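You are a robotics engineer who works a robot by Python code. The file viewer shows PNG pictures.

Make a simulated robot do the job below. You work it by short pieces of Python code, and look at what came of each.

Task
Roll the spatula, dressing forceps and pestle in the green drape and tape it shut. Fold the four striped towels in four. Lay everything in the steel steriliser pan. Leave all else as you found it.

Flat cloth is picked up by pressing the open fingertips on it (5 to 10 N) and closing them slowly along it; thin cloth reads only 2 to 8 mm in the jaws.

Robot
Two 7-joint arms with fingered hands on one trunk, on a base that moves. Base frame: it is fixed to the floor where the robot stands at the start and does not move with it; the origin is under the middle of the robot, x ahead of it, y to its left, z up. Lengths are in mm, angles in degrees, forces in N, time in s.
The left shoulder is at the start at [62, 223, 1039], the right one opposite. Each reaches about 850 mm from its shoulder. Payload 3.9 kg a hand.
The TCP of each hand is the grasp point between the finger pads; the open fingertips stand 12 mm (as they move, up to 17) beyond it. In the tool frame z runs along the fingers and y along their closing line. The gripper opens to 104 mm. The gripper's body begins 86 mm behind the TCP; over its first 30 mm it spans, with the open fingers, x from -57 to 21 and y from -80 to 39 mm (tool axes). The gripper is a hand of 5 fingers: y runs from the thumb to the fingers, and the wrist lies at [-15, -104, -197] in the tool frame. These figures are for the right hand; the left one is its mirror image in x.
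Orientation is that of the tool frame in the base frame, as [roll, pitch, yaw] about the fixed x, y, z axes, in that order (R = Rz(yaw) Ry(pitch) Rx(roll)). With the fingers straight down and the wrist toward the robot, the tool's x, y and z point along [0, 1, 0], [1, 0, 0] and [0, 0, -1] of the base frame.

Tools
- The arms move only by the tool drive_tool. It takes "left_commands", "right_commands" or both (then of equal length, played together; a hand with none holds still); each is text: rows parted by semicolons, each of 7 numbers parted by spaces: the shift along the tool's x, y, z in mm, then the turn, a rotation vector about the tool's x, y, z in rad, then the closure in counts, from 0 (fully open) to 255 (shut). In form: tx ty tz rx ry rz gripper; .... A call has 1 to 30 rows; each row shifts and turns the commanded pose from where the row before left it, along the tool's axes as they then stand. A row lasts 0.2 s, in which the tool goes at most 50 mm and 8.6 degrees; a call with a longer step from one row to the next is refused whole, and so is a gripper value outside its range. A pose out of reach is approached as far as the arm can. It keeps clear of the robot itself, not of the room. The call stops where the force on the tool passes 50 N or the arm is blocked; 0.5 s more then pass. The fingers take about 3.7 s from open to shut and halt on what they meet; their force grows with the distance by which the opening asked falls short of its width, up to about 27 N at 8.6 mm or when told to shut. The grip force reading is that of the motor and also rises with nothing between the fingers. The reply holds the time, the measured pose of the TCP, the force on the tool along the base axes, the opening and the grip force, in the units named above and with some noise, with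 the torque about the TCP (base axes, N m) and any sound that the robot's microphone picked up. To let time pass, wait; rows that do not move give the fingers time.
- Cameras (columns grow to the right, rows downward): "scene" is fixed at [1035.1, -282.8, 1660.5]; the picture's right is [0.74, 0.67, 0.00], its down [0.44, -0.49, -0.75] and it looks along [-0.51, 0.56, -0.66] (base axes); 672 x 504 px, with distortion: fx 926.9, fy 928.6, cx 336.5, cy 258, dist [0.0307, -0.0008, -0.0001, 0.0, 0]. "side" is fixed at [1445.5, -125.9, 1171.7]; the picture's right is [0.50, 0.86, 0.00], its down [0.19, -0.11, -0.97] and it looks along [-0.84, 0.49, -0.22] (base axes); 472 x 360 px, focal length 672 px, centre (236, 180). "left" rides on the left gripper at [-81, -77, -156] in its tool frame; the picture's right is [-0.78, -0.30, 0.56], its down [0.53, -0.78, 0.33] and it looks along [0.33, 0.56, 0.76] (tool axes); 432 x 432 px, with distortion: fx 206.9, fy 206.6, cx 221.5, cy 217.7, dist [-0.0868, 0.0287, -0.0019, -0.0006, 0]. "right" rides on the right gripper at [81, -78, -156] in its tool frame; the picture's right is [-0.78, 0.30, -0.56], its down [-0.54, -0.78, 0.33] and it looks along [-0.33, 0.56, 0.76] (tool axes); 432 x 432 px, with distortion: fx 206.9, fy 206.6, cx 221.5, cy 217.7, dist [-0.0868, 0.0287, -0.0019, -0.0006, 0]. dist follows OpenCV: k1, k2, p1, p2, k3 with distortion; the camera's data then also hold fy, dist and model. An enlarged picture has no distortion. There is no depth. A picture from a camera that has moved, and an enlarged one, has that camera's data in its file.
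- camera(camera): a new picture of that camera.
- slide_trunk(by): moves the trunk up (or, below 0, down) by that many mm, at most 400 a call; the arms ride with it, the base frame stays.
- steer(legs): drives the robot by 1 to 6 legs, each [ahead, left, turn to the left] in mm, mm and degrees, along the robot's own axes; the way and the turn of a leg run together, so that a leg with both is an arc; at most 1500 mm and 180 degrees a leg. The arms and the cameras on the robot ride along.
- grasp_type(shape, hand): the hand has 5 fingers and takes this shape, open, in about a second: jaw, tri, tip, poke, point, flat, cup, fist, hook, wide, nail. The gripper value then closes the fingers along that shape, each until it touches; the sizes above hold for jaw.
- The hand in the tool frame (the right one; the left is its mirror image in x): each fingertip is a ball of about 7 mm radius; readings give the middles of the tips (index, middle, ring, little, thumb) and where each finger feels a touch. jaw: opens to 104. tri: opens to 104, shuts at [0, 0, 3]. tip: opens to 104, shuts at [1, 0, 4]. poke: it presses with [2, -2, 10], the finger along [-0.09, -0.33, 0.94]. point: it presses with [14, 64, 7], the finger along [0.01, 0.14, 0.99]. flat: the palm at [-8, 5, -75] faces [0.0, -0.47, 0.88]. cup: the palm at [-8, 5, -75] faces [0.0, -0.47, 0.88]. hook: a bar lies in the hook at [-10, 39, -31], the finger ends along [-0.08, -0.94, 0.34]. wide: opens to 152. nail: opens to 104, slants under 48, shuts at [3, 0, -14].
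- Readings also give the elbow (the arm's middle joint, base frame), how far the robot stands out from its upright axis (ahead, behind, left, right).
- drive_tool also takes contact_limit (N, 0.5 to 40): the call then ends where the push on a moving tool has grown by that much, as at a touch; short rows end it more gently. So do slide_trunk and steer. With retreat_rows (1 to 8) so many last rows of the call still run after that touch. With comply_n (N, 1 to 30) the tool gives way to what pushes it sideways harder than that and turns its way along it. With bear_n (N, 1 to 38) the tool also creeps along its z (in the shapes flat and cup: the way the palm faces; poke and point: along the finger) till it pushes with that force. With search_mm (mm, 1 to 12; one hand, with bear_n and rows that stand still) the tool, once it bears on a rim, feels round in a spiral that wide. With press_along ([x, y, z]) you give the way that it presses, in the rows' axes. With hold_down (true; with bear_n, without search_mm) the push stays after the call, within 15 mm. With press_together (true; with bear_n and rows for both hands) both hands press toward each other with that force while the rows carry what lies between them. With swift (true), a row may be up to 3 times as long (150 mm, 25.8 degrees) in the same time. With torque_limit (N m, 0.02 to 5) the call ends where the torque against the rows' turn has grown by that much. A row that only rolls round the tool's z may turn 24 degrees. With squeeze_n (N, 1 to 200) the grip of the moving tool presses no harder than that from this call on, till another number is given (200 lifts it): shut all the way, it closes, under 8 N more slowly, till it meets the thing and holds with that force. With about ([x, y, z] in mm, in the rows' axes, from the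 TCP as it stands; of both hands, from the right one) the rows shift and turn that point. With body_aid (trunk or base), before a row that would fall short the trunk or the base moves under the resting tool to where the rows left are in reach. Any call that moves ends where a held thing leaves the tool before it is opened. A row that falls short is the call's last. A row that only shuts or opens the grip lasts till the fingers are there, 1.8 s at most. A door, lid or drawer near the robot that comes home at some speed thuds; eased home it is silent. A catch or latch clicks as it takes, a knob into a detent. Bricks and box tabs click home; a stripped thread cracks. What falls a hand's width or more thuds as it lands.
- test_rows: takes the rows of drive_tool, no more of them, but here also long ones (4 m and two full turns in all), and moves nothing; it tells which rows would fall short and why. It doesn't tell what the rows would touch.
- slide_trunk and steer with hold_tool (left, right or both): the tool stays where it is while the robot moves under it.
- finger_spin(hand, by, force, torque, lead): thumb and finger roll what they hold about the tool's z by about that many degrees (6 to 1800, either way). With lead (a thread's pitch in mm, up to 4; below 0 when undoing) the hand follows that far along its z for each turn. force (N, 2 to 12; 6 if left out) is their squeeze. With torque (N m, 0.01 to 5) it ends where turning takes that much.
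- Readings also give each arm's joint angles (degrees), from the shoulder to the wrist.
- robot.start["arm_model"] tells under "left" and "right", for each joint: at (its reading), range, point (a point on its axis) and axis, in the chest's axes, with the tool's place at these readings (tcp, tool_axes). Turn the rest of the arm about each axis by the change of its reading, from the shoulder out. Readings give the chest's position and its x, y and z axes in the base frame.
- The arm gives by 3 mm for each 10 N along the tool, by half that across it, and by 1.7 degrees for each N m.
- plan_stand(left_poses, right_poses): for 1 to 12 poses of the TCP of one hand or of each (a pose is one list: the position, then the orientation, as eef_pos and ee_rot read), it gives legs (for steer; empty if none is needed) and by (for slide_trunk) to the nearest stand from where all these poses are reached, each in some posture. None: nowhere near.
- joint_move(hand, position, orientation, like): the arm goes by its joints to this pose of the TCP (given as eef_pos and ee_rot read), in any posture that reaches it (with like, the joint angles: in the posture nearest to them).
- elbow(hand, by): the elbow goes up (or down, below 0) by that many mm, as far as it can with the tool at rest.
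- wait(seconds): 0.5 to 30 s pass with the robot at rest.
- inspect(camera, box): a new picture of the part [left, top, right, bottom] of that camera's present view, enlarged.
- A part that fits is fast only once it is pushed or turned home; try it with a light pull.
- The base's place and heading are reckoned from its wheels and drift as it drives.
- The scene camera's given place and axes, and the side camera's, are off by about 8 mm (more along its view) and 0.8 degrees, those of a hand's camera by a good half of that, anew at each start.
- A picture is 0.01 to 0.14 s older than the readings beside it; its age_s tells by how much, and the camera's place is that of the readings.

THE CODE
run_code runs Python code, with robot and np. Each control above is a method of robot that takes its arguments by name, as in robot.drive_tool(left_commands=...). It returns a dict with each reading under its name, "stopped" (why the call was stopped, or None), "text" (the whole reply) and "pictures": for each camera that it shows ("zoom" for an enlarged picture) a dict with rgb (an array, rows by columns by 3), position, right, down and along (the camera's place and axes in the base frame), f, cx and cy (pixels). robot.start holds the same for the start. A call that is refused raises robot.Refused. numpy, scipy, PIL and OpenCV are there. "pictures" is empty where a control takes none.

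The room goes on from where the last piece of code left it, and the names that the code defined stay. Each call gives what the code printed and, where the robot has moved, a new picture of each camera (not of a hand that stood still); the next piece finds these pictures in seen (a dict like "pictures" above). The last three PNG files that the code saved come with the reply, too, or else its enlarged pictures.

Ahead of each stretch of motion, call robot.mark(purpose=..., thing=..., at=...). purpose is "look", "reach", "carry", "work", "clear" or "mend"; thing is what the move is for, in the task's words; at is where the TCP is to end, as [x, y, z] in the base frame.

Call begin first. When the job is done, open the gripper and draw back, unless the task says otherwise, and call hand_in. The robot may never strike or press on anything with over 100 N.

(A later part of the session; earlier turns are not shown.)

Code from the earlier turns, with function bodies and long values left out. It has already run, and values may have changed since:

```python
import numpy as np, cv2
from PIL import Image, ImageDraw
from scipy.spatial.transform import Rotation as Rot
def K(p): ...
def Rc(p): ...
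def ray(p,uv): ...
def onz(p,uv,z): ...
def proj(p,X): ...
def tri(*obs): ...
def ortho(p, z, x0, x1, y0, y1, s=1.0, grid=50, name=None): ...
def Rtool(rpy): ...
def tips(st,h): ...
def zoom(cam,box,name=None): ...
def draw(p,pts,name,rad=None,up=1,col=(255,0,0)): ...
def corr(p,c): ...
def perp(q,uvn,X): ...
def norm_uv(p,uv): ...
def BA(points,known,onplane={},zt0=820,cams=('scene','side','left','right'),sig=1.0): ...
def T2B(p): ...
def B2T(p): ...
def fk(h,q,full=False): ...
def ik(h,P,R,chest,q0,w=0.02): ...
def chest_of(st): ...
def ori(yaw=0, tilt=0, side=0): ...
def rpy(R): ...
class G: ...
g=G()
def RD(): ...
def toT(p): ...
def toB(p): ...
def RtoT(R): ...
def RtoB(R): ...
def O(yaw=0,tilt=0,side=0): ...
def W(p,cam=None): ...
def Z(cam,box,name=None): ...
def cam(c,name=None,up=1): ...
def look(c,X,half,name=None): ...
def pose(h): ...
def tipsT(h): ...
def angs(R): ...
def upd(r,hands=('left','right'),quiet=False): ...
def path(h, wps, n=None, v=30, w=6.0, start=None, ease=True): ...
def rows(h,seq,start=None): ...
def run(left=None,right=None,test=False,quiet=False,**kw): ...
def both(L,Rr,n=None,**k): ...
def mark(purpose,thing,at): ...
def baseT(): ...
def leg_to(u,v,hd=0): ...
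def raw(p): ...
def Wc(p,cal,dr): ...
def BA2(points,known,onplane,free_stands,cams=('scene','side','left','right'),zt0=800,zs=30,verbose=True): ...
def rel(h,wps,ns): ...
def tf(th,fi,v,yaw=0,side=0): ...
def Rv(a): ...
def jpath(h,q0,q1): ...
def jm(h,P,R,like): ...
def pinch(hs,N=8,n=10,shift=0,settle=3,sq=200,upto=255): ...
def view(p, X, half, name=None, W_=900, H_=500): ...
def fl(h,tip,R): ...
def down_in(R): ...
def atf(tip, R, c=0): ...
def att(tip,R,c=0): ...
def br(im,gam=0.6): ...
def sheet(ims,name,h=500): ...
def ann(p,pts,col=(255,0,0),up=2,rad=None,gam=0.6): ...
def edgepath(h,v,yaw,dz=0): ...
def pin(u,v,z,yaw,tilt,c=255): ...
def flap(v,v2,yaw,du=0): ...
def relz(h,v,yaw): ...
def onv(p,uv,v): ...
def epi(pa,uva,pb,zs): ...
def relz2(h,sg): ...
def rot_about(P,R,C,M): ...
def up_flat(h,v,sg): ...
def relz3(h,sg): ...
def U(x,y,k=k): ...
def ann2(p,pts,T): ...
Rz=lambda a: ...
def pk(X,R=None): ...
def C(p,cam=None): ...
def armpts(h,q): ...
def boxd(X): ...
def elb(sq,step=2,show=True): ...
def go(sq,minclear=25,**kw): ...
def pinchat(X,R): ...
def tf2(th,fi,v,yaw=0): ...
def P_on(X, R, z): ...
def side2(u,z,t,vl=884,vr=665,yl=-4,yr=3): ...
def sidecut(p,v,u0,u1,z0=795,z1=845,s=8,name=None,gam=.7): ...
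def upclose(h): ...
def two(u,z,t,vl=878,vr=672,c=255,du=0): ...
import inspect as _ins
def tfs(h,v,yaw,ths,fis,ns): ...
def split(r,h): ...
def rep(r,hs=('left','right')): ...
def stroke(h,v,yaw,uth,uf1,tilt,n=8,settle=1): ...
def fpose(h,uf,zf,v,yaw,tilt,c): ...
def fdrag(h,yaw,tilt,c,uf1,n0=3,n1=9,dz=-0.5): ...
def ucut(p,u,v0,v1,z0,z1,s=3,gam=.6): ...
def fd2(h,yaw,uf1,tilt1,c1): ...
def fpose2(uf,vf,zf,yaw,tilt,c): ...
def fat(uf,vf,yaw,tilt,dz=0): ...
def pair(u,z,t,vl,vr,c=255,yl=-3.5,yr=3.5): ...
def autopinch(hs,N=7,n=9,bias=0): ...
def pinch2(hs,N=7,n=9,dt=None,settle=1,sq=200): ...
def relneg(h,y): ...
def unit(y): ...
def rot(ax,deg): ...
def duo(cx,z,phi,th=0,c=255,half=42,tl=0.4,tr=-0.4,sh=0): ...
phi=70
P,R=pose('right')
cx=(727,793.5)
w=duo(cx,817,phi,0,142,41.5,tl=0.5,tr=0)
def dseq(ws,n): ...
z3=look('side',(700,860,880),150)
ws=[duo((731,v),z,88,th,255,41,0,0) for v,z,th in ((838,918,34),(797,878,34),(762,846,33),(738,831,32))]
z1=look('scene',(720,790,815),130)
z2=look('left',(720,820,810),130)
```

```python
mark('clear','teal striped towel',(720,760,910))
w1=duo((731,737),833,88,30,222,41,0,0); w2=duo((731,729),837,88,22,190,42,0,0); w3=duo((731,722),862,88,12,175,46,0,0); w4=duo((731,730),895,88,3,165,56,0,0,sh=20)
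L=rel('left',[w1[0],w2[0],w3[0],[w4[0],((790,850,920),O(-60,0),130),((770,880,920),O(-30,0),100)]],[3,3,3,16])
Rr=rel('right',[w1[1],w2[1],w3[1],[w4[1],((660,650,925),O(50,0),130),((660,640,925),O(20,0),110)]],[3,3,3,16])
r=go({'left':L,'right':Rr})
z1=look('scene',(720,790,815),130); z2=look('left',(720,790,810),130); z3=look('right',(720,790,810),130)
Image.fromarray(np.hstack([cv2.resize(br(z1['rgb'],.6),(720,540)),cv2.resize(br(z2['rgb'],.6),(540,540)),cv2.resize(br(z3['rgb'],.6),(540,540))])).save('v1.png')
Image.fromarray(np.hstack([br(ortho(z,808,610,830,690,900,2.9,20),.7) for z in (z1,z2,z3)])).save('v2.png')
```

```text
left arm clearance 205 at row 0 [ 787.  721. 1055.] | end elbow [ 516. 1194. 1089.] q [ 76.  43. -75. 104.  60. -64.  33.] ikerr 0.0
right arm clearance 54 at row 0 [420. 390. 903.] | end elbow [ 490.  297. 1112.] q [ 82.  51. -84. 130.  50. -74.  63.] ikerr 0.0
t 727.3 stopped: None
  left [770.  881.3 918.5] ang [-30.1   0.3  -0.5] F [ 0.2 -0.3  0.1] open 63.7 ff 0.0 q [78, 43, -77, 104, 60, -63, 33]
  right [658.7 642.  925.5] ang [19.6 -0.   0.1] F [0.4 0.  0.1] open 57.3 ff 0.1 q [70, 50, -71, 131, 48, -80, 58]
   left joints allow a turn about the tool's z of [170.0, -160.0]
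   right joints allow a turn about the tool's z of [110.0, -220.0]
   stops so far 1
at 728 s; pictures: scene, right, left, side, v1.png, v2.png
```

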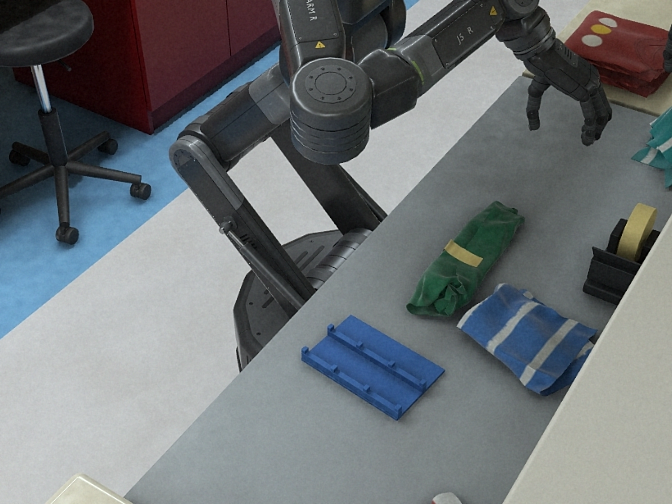

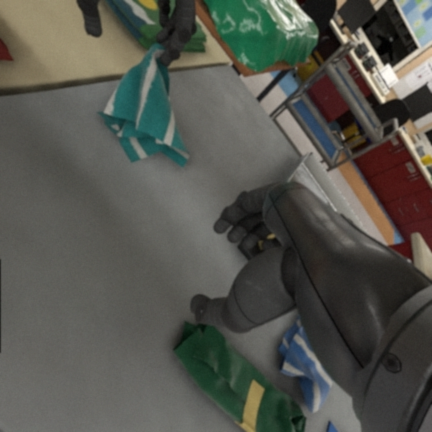

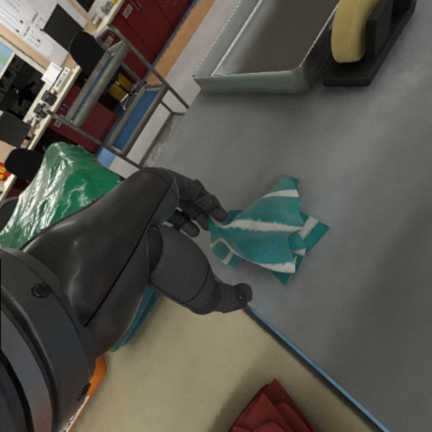

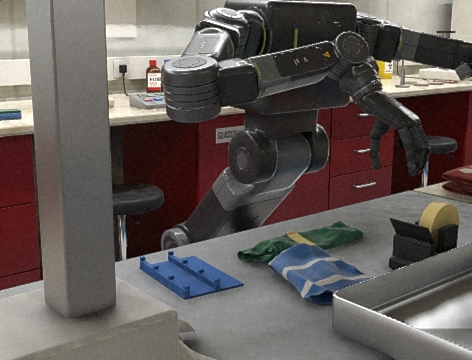

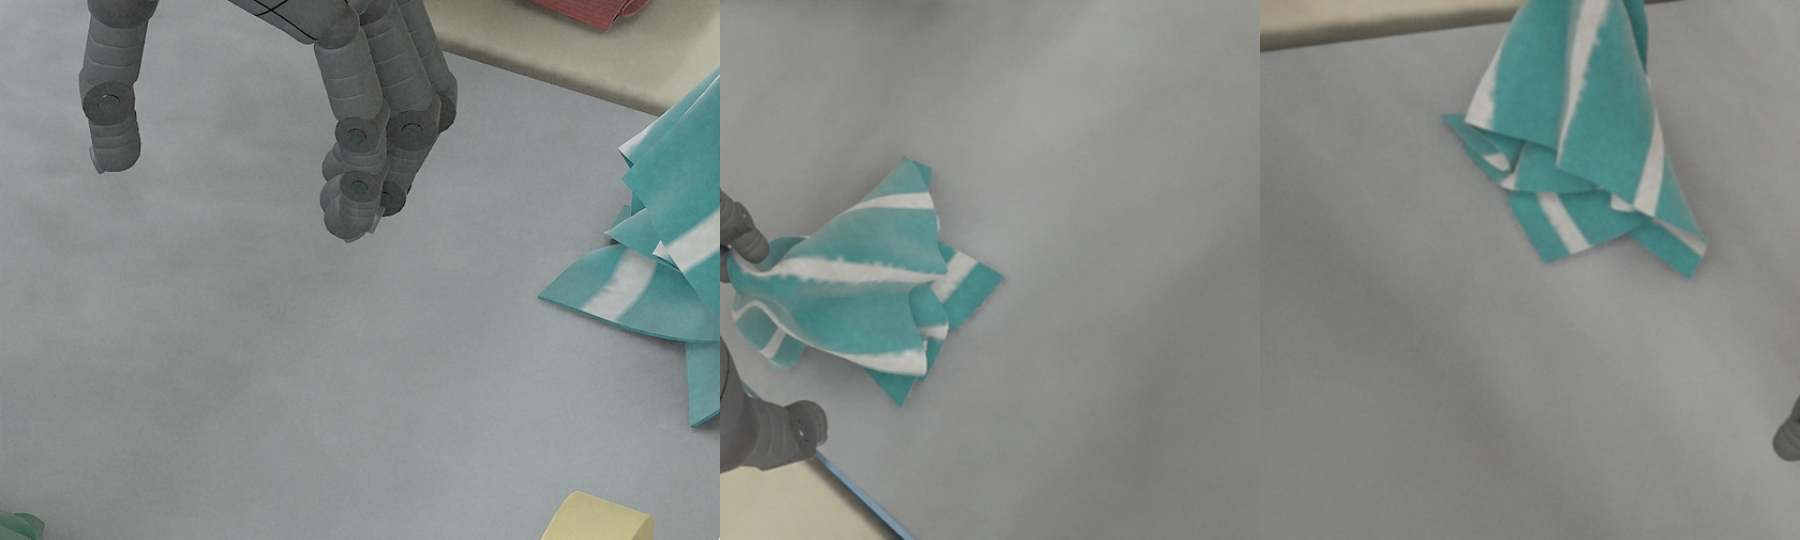

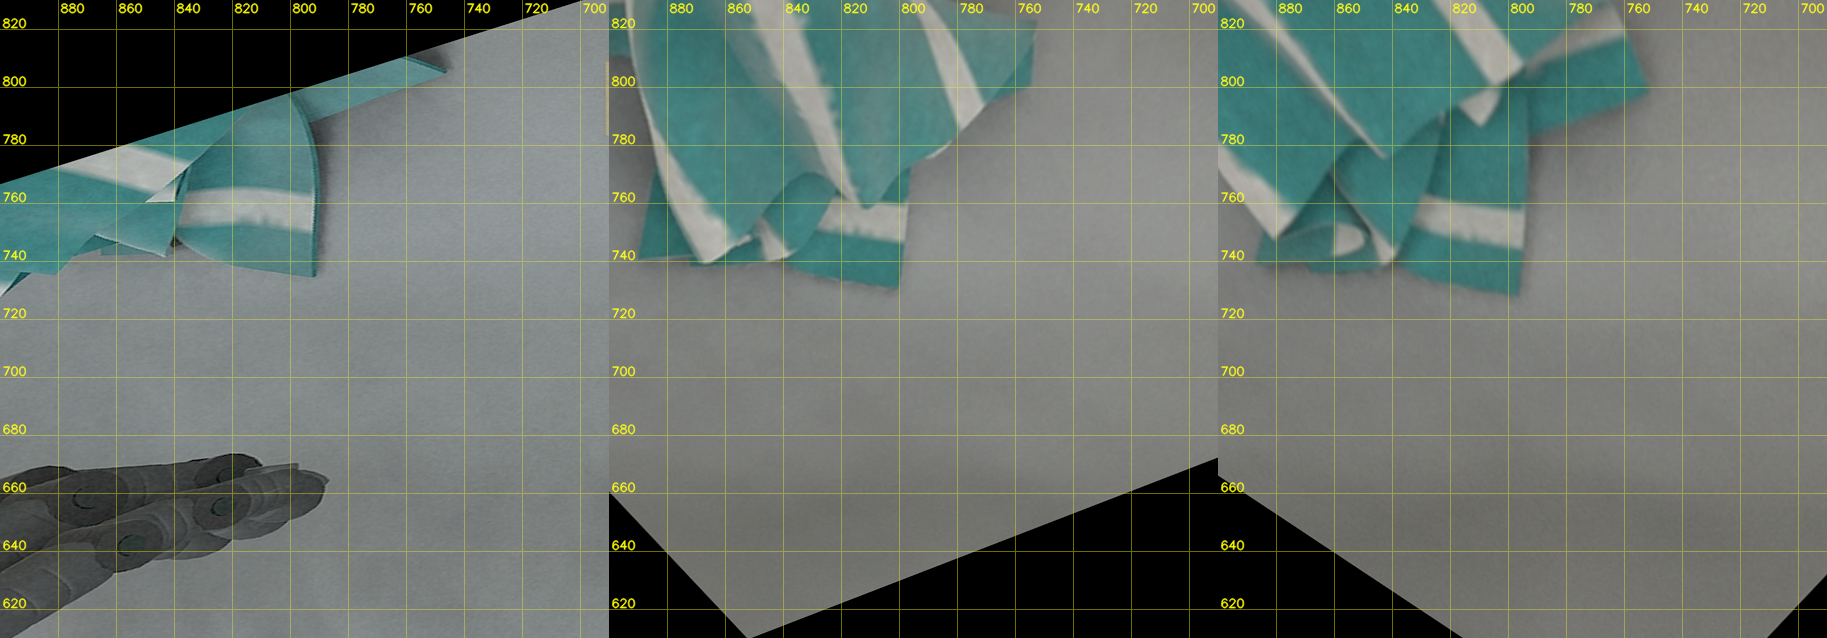

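```python
T=tipsT('left'); print(T.round(1), g.st['left_fingertips'], g.st.get('left_touch'))
z2=look('left',T[1],45); z3=look('right',T[1],60); z4=look('right',T[1]-[0,0,60],110)
Image.fromarray(np.hstack([cv2.resize(br(z['rgb'],.55),(630,630)) for z in (z2,z3,z4)])).save('v1.png')
```

```text
[[801.1 856.5 914.5]
 [809.1 871.8 914.5]
 [817.5 885.9 918.9]
 [826.8 897.7 930.4]
 [736.6 900.6 915.6]] [[-5.9, 39.3, 4.3], [11.4, 38.6, 4.1], [27.8, 38.8, -0.4], [42.6, 41.0, -12.1], [-0.1, -38.6, 2.7]] [None, [9.4, 56.4, 11.7], None, None, None]
at 730 s; pictures: v1.png
```

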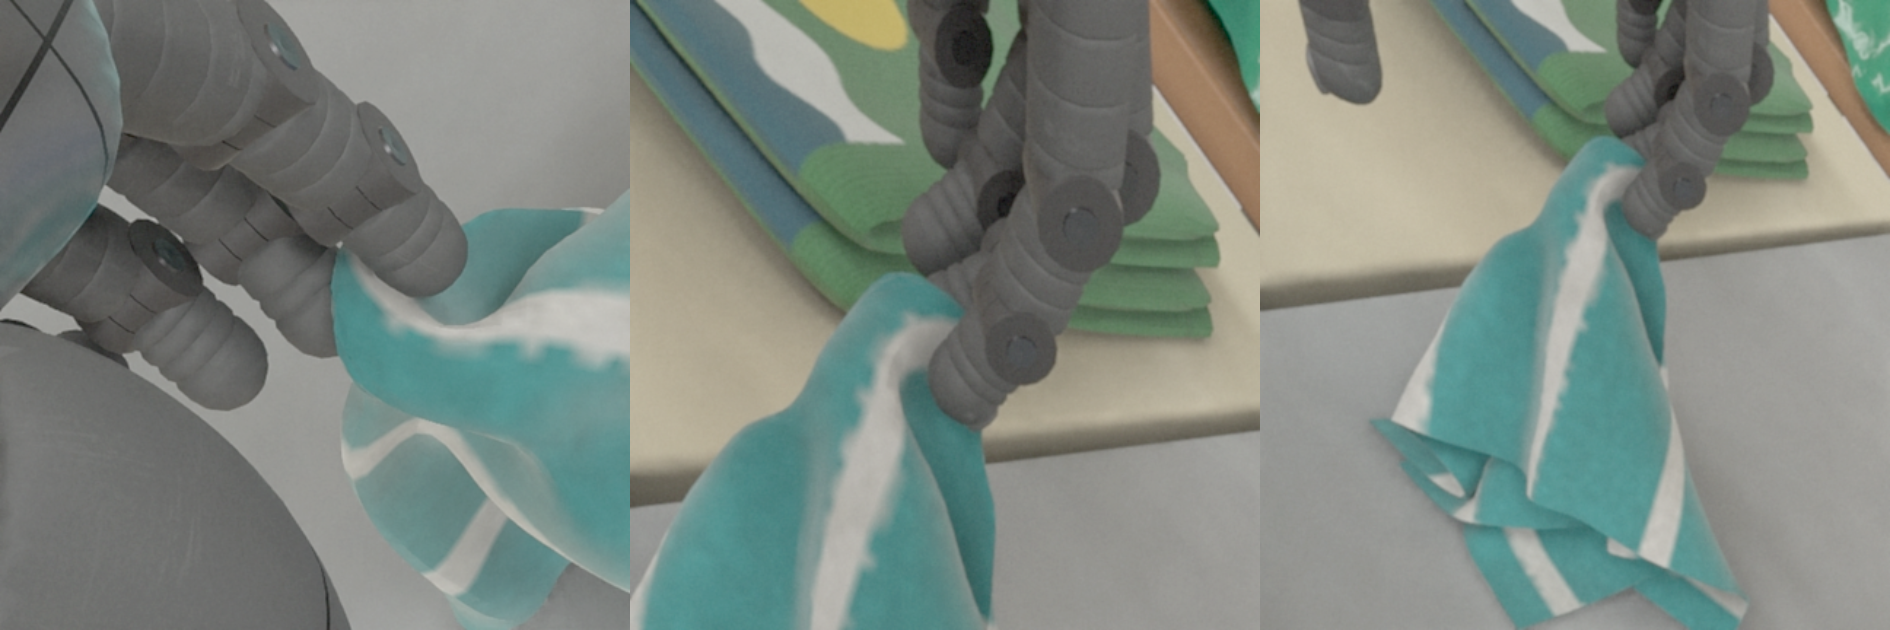

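```python
mark('mend','teal striped towel',(620,830,1075))
P,R=pose('left'); y=R[:,1]
s=rel('left',[(P+y*30,R,255)],[10]); s+=[s[-1]]*2
r=run(left=s,squeeze_n=10); print(g.st['left_fingertips'])
r=upd(robot.grasp_type(shape='tip',hand='right'),('right',)); g.grip['right']=0; print(g.st['right_fingertips'])
L=rel('left',[[((770,860,1010),O(-25,10),255),((640,830,1070),O(-20,25),255)]],[14])
Rr=rel('right',[[((620,600,925),Rot.from_euler('x',45,degrees=True).as_matrix()@O(0,0),100)]],[14])
print(Rr[-1][1].round(2))
r=go({'left':L,'right':Rr})
X=pose('left')[0]-[0,0,120]
z1=look('side',X,150); z2=look('scene',X-[0,0,30],130); z3=look('right',X-[0,0,30],140)
Image.fromarray(np.hstack([cv2.resize(br(z1['rgb'],.7),(700,534)),cv2.resize(br(z2['rgb'],.7),(700,534)),cv2.resize(br(z3['rgb'],.7),(534,534))])).save('v1.png')
```

```text
t 733.4 stopped: None
  left [796.1 866.5 918.8] ang [-30.2   0.2  -0.4] F [-0.  -0.1  0.5] open 0.0 ff 10.0 q [79, 39, -78, 98, 62, -62, 31]
   left_mean force [0.14, -0.11, 0.55]
   right_mean force [0.59, 0.19, -0.04]
   left joints allow a turn about the tool's z of [120.0, -170.0]
   stops so far 1
[[-6.6, 3.9, 4.8], [10.5, 3.6, 4.7], [27.7, -1.1, 1.3], [42.7, 2.0, -13.1], [0.5, -9.3, 4.3]]
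t 734.4 stopped: None
  right [658.8 641.4 925.5] ang [19.6 -0.  -0. ] F [0.5 0.1 0. ] open 96.5 ff 0.1 q [70, 50, -71, 131, 48, -80, 58]
   stops so far 1
[[1.9, 57.2, 3.5], [-7.9, -3.4, -43.3], [-25.0, -8.1, -49.7], [-36.2, -9.0, -57.0], [-0.4, -57.9, 2.2]]
[[-0.   1.   0. ]
 [ 0.7  0.   0.7]
 [ 0.7  0.  -0.7]]
left arm clearance 223 at row 0 [ 531. 1176. 1089.] | end elbow [ 510. 1205. 1214.] q [106.  45. -89. 144.  43. -79.  86.] ikerr 5.4
right arm clearance 204 at row 13 [ 516.  450. 1054.] | end elbow [ 309.  228. 1061.] q [ 15.  74. -28. 135.  57. -35.  72.] ikerr 0.0
left hand would fall short: row 14 (row 14: joint 4 at its end (1 is at the shoulder); short by 5.0 mm and 1.0 degrees; the last pose is in reach with the trunk moved by -50.0 mm; with body_aid the robot looks for a place from which the rows are in reach)
left fingertips at the last pose, as now bent (base frame): [[501.0, 908.0, 1068.0], [502.0, 925.0, 1067.0], [500.0, 943.0, 1069.0], [500.0, 958.0, 1083.0], [489.0, 916.0, 1063.0]]
right fingertips at the last pose, as now bent (base frame): [[567.0, 697.0, 924.0], [514.0, 646.0, 952.0], [514.0, 629.0, 947.0], [515.0, 616.0, 944.0], [453.0, 6
NOT RUN
at 736 s; pictures: scene, right, left, side, v1.png
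```

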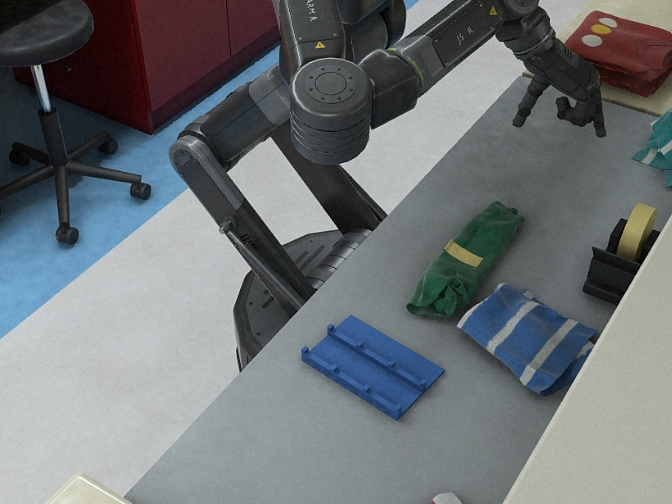

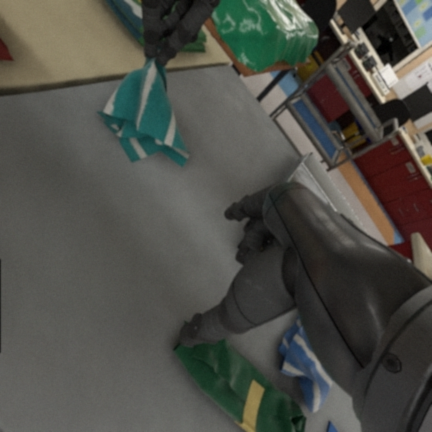

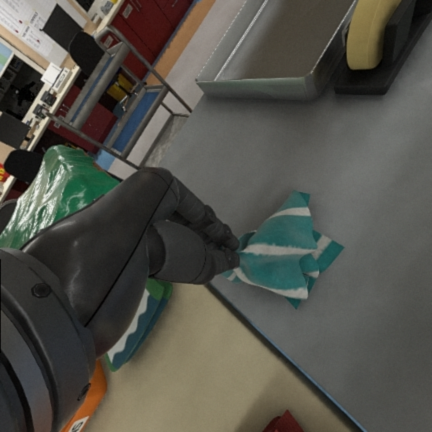

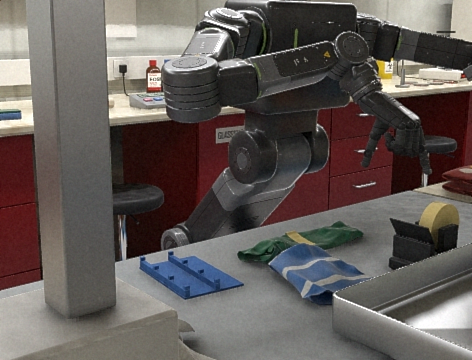

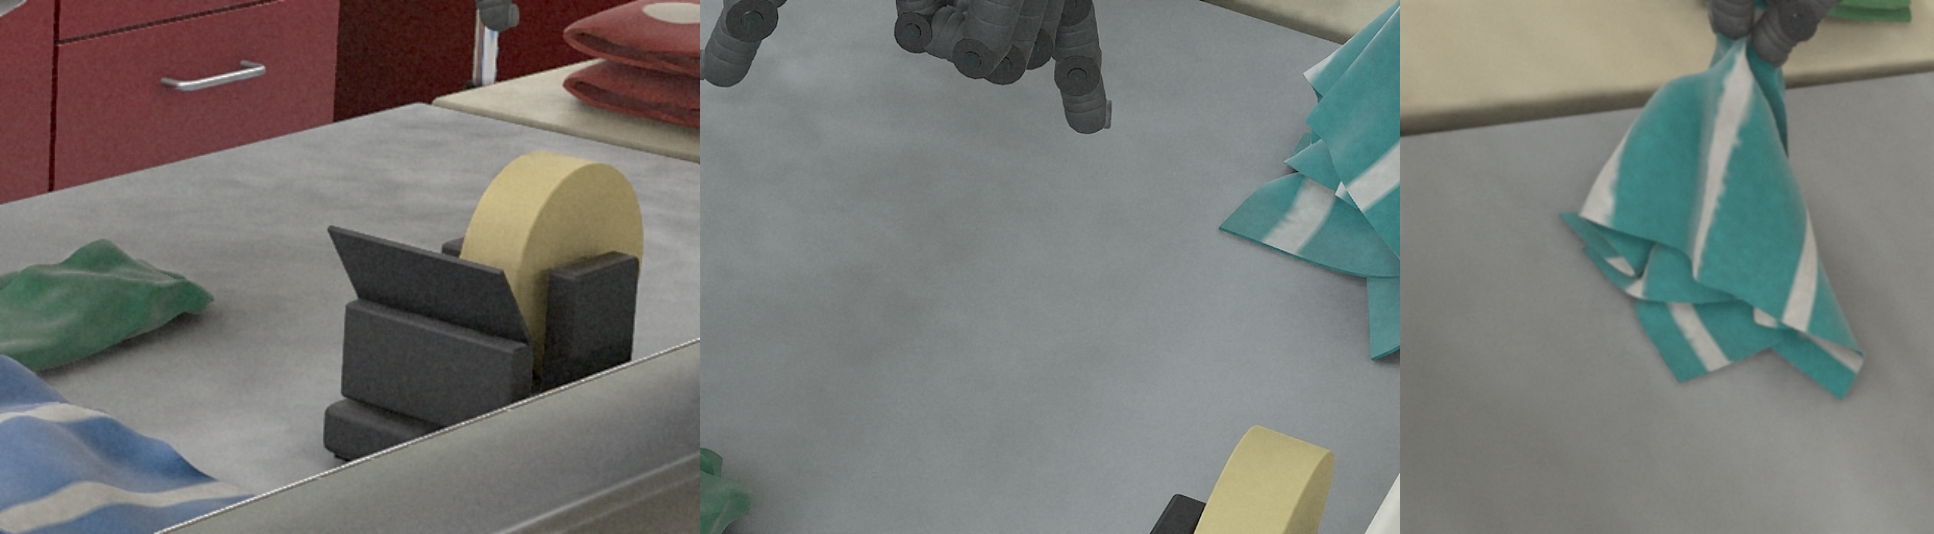

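```python
def Rx(a): return Rot.from_euler('x',a,degrees=True).as_matrix()
L=rel('left',[[((780,855,1000),O(-25,8),255),((740,825,1075),O(-20,20),255)]],[11])
Rr=rel('right',[[((700,610,965),Rx(40)@O(0,0),100)]],[11])
r=go({'left':L,'right':Rr},quiet=True)
if r: upd(robot.steer(legs=[leg_to(128,765,0)])); print(baseT())
X=pose('left')[0]-[0,0,120]
z1=look('side',X,150); z2=look('scene',X-[0,0,30],130); z3=look('right',X-[0,0,30],140)
Image.fromarray(np.hstack([cv2.resize(br(z1['rgb'],.7),(700,534)),cv2.resize(br(z2['rgb'],.7),(700,534)),cv2.resize(br(z3['rgb'],.7),(534,534))])).save('v1.png')
```

```text
left arm clearance 223 at row 0 [ 531. 1176. 1089.] | end elbow [ 529. 1189. 1179.] q [ 97.  42. -81. 123.  48. -72.  67.] ikerr 0.0
right arm clearance 209 at row 10 [ 393.  251. 1061.] | end elbow [ 393.  251. 1061.] q [ 51.  65. -50. 123.  65. -48.  69.] ikerr 0.0
t 743.6 stopped: None
  left [ 621.   824.3 1074.9] ang [-19.7  19.9  -0. ] F [ 0.5 -0.2  0.3] open 0.0 ff 9.7 q [88, 39, -70, 123, 46, -78, 62]
  right [580.9 610.  965.3] ang [ 0.4 -0.1 39.8] F [0.7 0.9 1.6] open 65.9 ff 0.0 q [57, 67, -57, 123, 66, -46, 70]
   stops so far 1
(array([128.3, 766. ]), np.float64(0.09830445356514422))
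at 745 s; pictures: scene, right, left, side, v1.png
```

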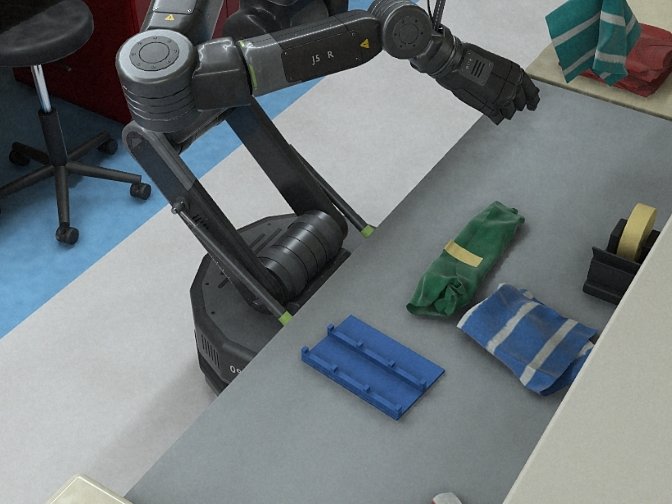

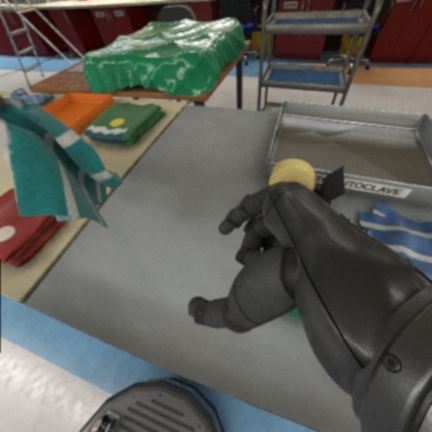

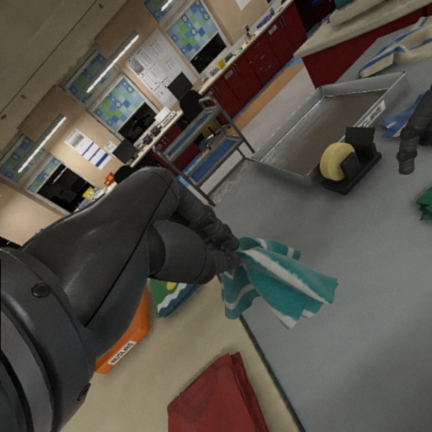

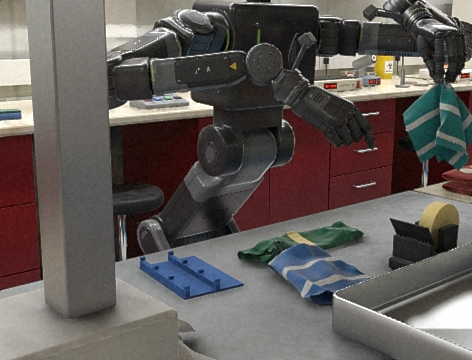

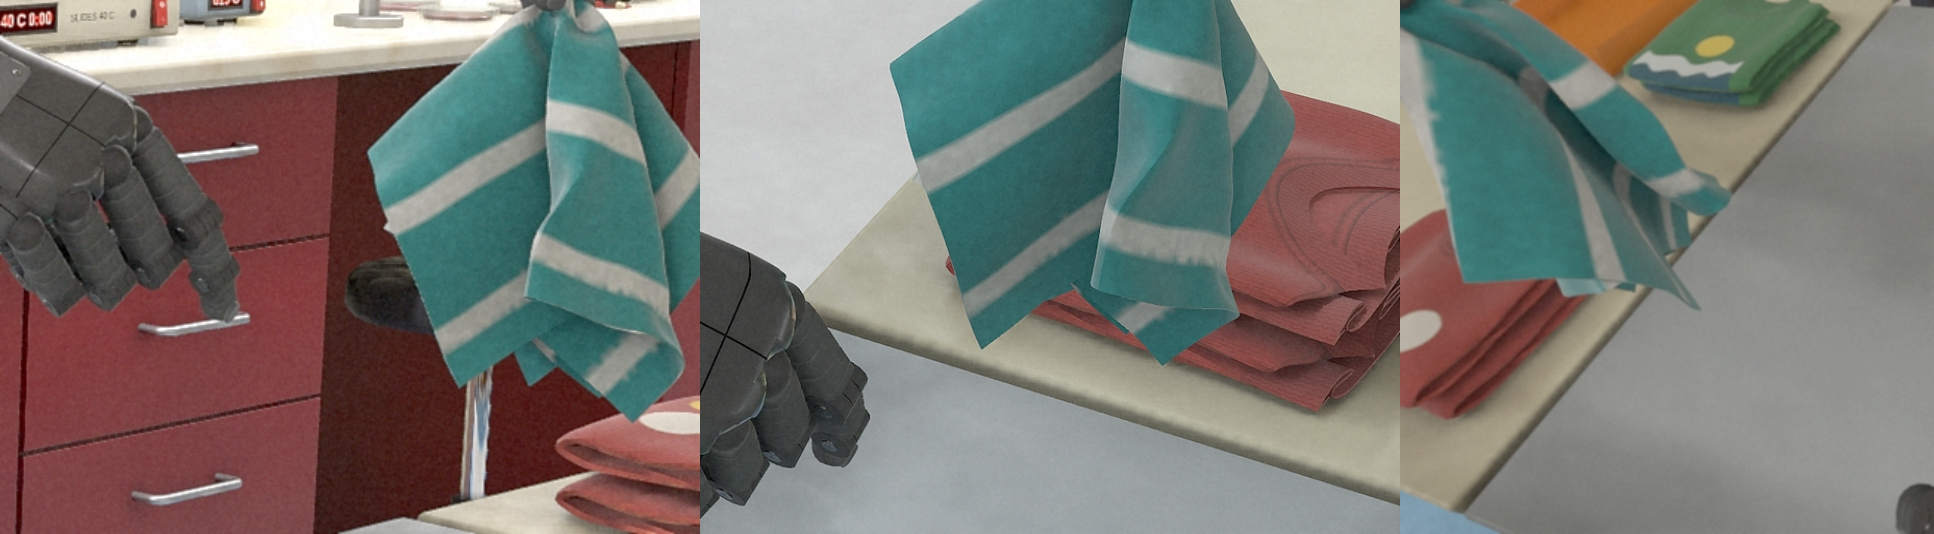

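```python
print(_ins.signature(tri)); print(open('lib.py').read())
def sc(p,x,y,W_,H_): h,w=p['rgb'].shape[:2]; return ((x+.5)*w/W_-.5,(y+.5)*h/H_-.5)
```

```text
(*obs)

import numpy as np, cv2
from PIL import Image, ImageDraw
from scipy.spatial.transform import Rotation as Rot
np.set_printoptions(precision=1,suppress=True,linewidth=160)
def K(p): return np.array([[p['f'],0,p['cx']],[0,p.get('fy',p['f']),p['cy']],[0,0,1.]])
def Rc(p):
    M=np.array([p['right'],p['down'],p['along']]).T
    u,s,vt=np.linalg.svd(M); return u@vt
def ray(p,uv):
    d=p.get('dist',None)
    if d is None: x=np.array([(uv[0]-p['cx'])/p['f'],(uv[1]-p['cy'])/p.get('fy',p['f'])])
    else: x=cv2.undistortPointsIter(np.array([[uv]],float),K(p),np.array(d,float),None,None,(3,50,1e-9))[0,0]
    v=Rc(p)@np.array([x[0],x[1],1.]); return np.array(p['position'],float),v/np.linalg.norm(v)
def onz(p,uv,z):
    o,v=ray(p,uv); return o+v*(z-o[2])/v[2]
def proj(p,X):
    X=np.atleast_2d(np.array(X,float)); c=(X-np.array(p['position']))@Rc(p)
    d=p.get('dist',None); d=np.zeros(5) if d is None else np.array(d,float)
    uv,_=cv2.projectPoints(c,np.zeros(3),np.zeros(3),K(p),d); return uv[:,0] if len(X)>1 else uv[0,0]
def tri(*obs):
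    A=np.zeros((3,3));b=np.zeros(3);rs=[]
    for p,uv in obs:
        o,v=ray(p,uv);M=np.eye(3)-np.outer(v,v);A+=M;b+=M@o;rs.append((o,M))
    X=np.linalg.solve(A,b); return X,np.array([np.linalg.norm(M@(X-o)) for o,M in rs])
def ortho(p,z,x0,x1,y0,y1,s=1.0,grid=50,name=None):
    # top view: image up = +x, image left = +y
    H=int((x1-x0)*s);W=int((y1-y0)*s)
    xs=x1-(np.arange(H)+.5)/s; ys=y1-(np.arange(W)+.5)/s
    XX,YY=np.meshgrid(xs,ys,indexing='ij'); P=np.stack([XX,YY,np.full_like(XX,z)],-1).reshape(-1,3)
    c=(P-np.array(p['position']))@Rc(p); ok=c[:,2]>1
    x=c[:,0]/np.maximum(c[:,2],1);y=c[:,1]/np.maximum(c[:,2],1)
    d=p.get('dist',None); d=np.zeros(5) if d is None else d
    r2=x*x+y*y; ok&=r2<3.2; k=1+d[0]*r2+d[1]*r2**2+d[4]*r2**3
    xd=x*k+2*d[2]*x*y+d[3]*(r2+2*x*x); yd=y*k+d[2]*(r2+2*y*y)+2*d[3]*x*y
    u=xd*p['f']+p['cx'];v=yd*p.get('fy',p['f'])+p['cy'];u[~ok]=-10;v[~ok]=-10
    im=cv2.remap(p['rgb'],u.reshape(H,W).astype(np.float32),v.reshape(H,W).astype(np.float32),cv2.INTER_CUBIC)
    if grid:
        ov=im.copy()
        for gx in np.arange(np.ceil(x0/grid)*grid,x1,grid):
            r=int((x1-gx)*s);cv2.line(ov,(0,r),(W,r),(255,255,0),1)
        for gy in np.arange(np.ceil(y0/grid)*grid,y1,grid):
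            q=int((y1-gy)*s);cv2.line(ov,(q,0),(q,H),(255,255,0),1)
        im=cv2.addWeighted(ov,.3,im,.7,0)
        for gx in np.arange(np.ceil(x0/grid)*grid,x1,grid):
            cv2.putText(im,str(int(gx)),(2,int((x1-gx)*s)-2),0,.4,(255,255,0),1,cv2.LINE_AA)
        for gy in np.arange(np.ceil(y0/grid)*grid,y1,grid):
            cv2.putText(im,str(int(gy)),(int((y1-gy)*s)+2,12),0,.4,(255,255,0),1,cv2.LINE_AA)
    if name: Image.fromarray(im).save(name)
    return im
at 745 s; pictures: none, as the robot has not moved
```

```python
def T3(sd=None,scn=None,hc=None):
    o=[]
    if sd: o.append((z1,sc(z1,sd[0],sd[1],700,534)))
    if scn: o.append((z2,sc(z2,scn[0]-700,scn[1],700,534)))
    if hc: o.append((z3,sc(z3,hc[0]-1400,hc[1],534,534)))
    X,e=tri(*o); print(X.round(1),e.round(1)); return X
Cn=T3((459,386),(982,348),(1698,309))
A1=T3((368,152),(890,64),(1462,280))
A2=T3((441,347),(967,303),None)
A3=T3((388,220),(919,178),(1608,279))
B1=T3((528,343),(1072,285),None)
C2=T3((640,422),(1166,365),None)
C3=T3((529,386),None,(1588,296))
```

```text
[613.1 787.  906.8] [0.5 0.8 0.4]
[ 558.3  790.8 1001.7] [1.  1.1 0.2]
[603.3 787.8 922.1] [0.4 0.4]
[584.6 768.9 976.1] [0.8 0.9 0.2]
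[632.5 810.5 926.4] [2.1 2.1]
[667.9 839.1 892.1] [1.2 1.2]
[603.5 860.5 899.6] [5.1 5.1]
at 745 s; pictures: none, as the robot has not moved
```

```python
def Rzy(z,y):
    z=np.array(z,float); z/=np.linalg.norm(z); y=np.array(y,float); y-=z*(y@z); y/=np.linalg.norm(y); return np.array([np.cross(y,z),y,z]).T
mark('reach','teal striped towel corner',(612,794,928))
RG=Rzy((0.62,0.78,-0.05),(0.78,-0.62,0.1)); print(RG.round(2))
G=Cn+np.array([0.02,0.36,0.93])*24
s=rel('right',[[((570,680,950),Rx(65)@O(-15,0),140),(G-RG[:,2]*55,RG,175)]],[13])
r=go({'right':s}); print(g.st['right_fingertips'])
X=G
z1=look('side',X,90); z2=look('scene',X,90); z3=look('right',X,70)
def show3(name='v1.png',pts=()):
    ims=[cv2.resize(ann(z,pts,up=2,gam=.7),sz) for z,sz in((z1,(700,534)),(z2,(700,534)),(z3,(534,534)))]
    Image.fromarray(np.hstack(ims)).save(name)
show3(pts=[G,Cn]+list(tipsT('right')[[0,4]]))
```

```text
[[-0.1  0.8  0.6]
 [ 0.1 -0.6  0.8]
 [ 1.   0.1 -0.1]]
right arm clearance 107 at row 12 [376. 661. 917.] | end elbow [118. 528. 828.] q [ -6.   3. -27. 120. -35. -23. 115.] ikerr 0.0
t 749.2 stopped: None
  right [578.9 752.6 932.1] ang [-37.9   5.8  86.9] F [1.5 2.5 3. ] open 32.2 ff 0.2 q [-2, 11, -33, 121, -43, -28, 129]
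   right joints allow a turn about the tool's z of [100.0, -20.0]
   stops so far 1
[[1.0, 22.7, 4.3], [-9.0, -3.2, -47.0], [-24.8, -6.9, -54.9], [-36.5, -7.3, -61.0], [-0.2, -24.1, 2.7]]
at 749 s; pictures: scene, right, side, v1.png
```

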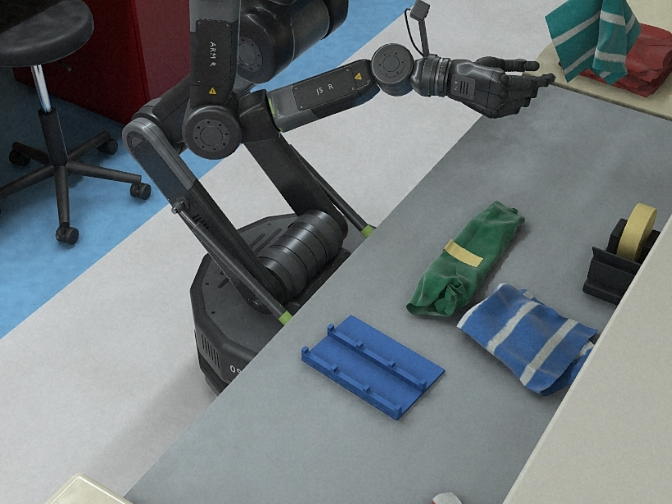

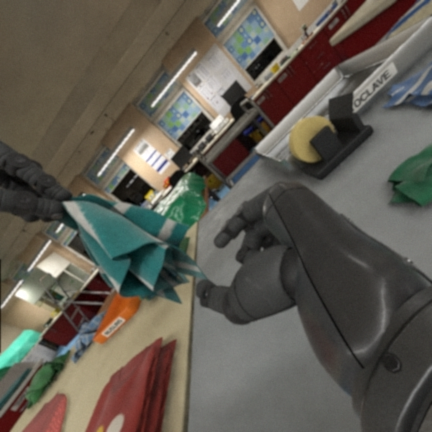

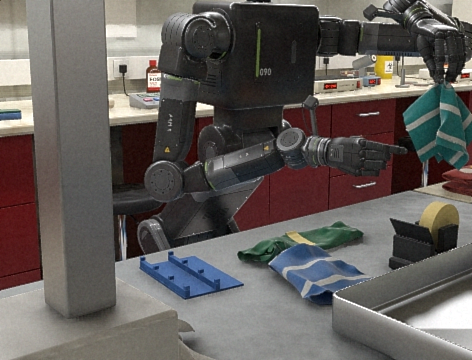

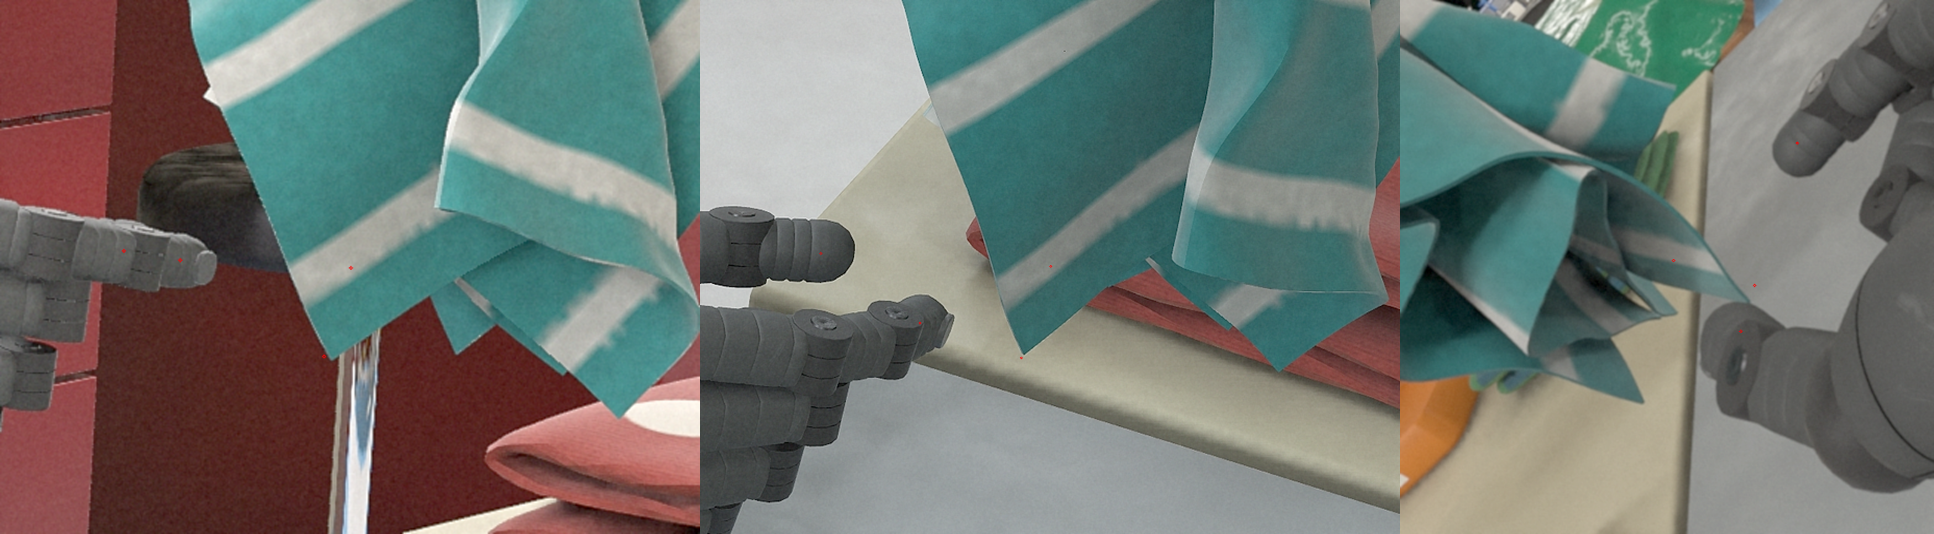

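```python
s=rel('right',[[(G+[0,1,0],RG,180)],(G+[0,1,0],RG,255)],[6,6]); s+=[s[-1]]*2
r=go({'right':s},squeeze_n=9); print(g.st['right_fingertips'])
z1=look('side',X,90); z2=look('scene',X,90); z3=look('right',X,60); show3()
```

```text
right arm clearance 84 at row 8 [410. 705. 914.] | end elbow [165. 549. 827.] q [  3.   0. -32. 111. -44. -26. 125.] ikerr 0.0
t 754.8 stopped: None
  right [614.4 797.  928.8] ang [-38.6   6.   87.4] F [1.4 2.6 2.8] open 0.0 ff 8.9 q [4, 2, -34, 111, -47, -27, 129]
   left_mean force [0.26, 0.06, 0.34]
   right_mean force [1.07, 2.69, 2.84]
   right joints allow a turn about the tool's z of [60.0, -10.0]
   stops so far 1
[[3.0, 4.8, 4.8], [-7.9, -3.6, -57.0], [-24.8, -6.4, -64.0], [-37.7, -8.0, -69.1], [-0.4, -6.1, 4.4]]
at 755 s; pictures: scene, right, side, v1.png
```

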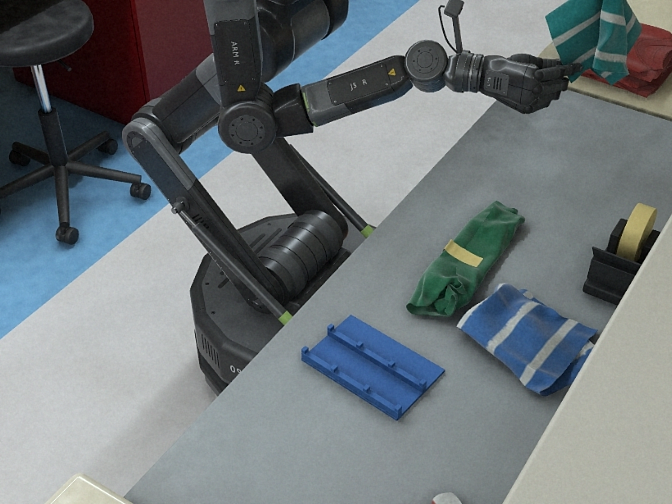

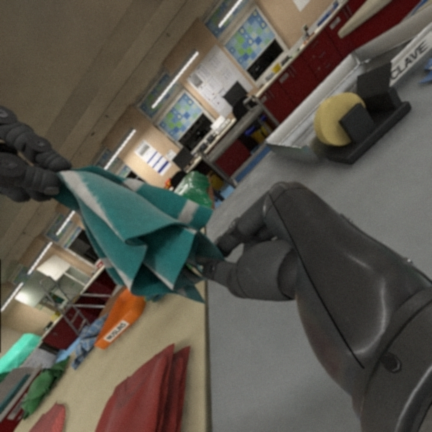

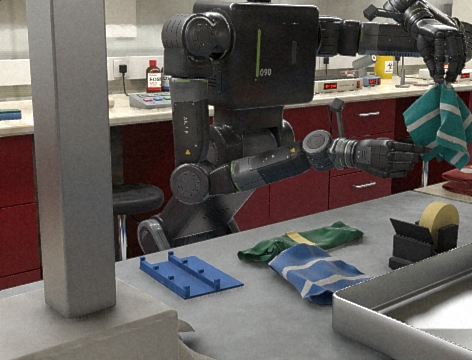

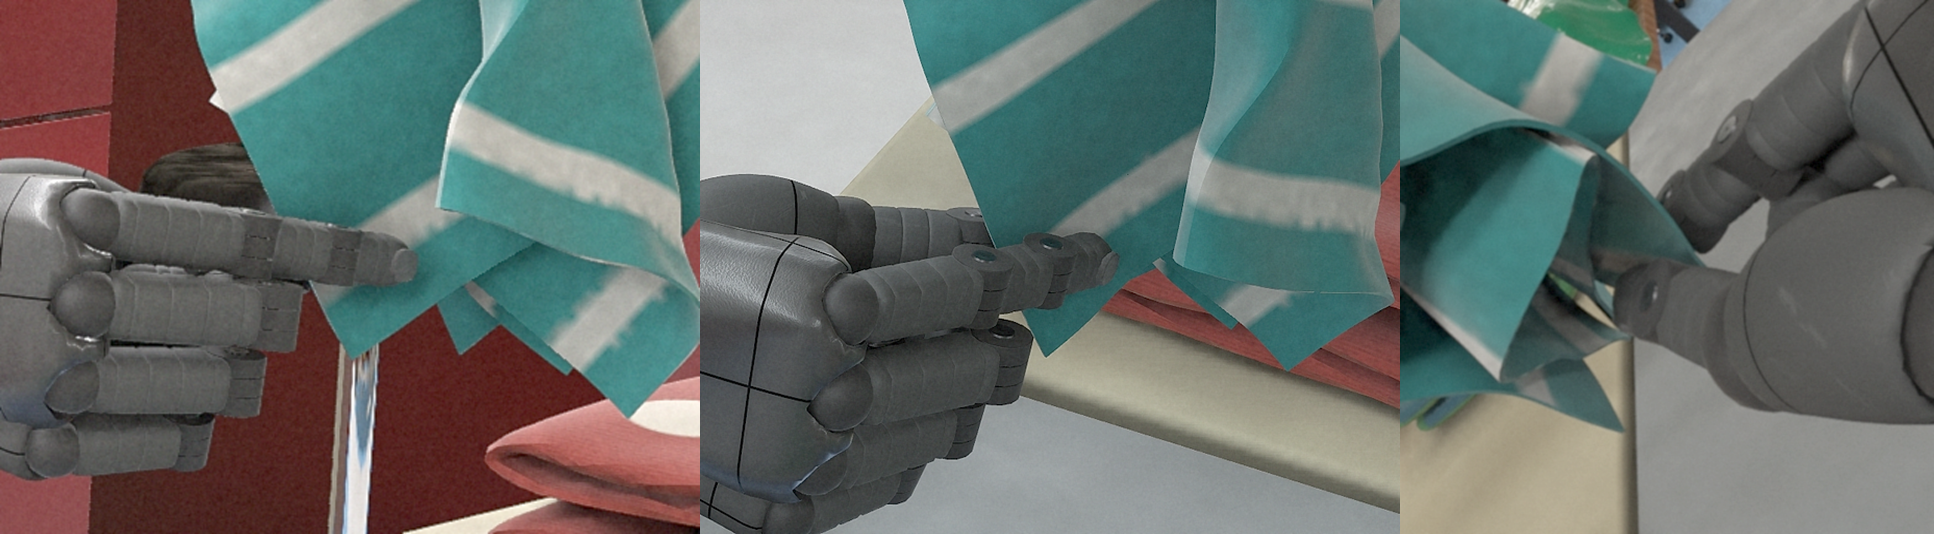

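```python
mark('mend','teal striped towel',(630,700,1175))
RH=Rx(25)@O(0,22)
r=go({'right':rel('right',[[((612,745,985),Rx(65)@O(-15,15),255),((625,700,1095),RH,255)]],[15])})
if r:
    r=upd(robot.grasp_type(shape='tip',hand='left'),('left',)); g.grip['left']=0
    z1=look('side',(620,770,1000),220); z3=look('left',(620,770,1000),220)
    Image.fromarray(np.hstack([cv2.resize(br(z1['rgb'],.7),(900,686)),cv2.resize(br(z3['rgb'],.7),(686,686))])).save('v1.png')
```

```text
right arm clearance 90 at row 0 [411. 699. 921.] | end elbow [ 405.  332. 1165.] q [ 95.  43. -78. 126.  40. -77. 100.] ikerr 0.0
t 758.8 stopped: None
  right [ 626.1  698.7 1095.1] ang [-9.6 19.4 26.6] F [1.  1.2 0.8] open 0.0 ff 9.1 q [69, 33, -48, 126, 33, -92, 80]
   right joints allow a turn about the tool's z of [90.0, -240.0]
   stops so far 1
t 759.8 stopped: None
  left [ 620.6  825.  1075.2] ang [-19.7  19.9  -0.1] F [0.3 0.1 0.5] open 94.6 ff 0.0 q [88, 39, -70, 123, 46, -78, 62]
   stops so far 1
at 761 s; pictures: scene, right, left, side, v1.png
```

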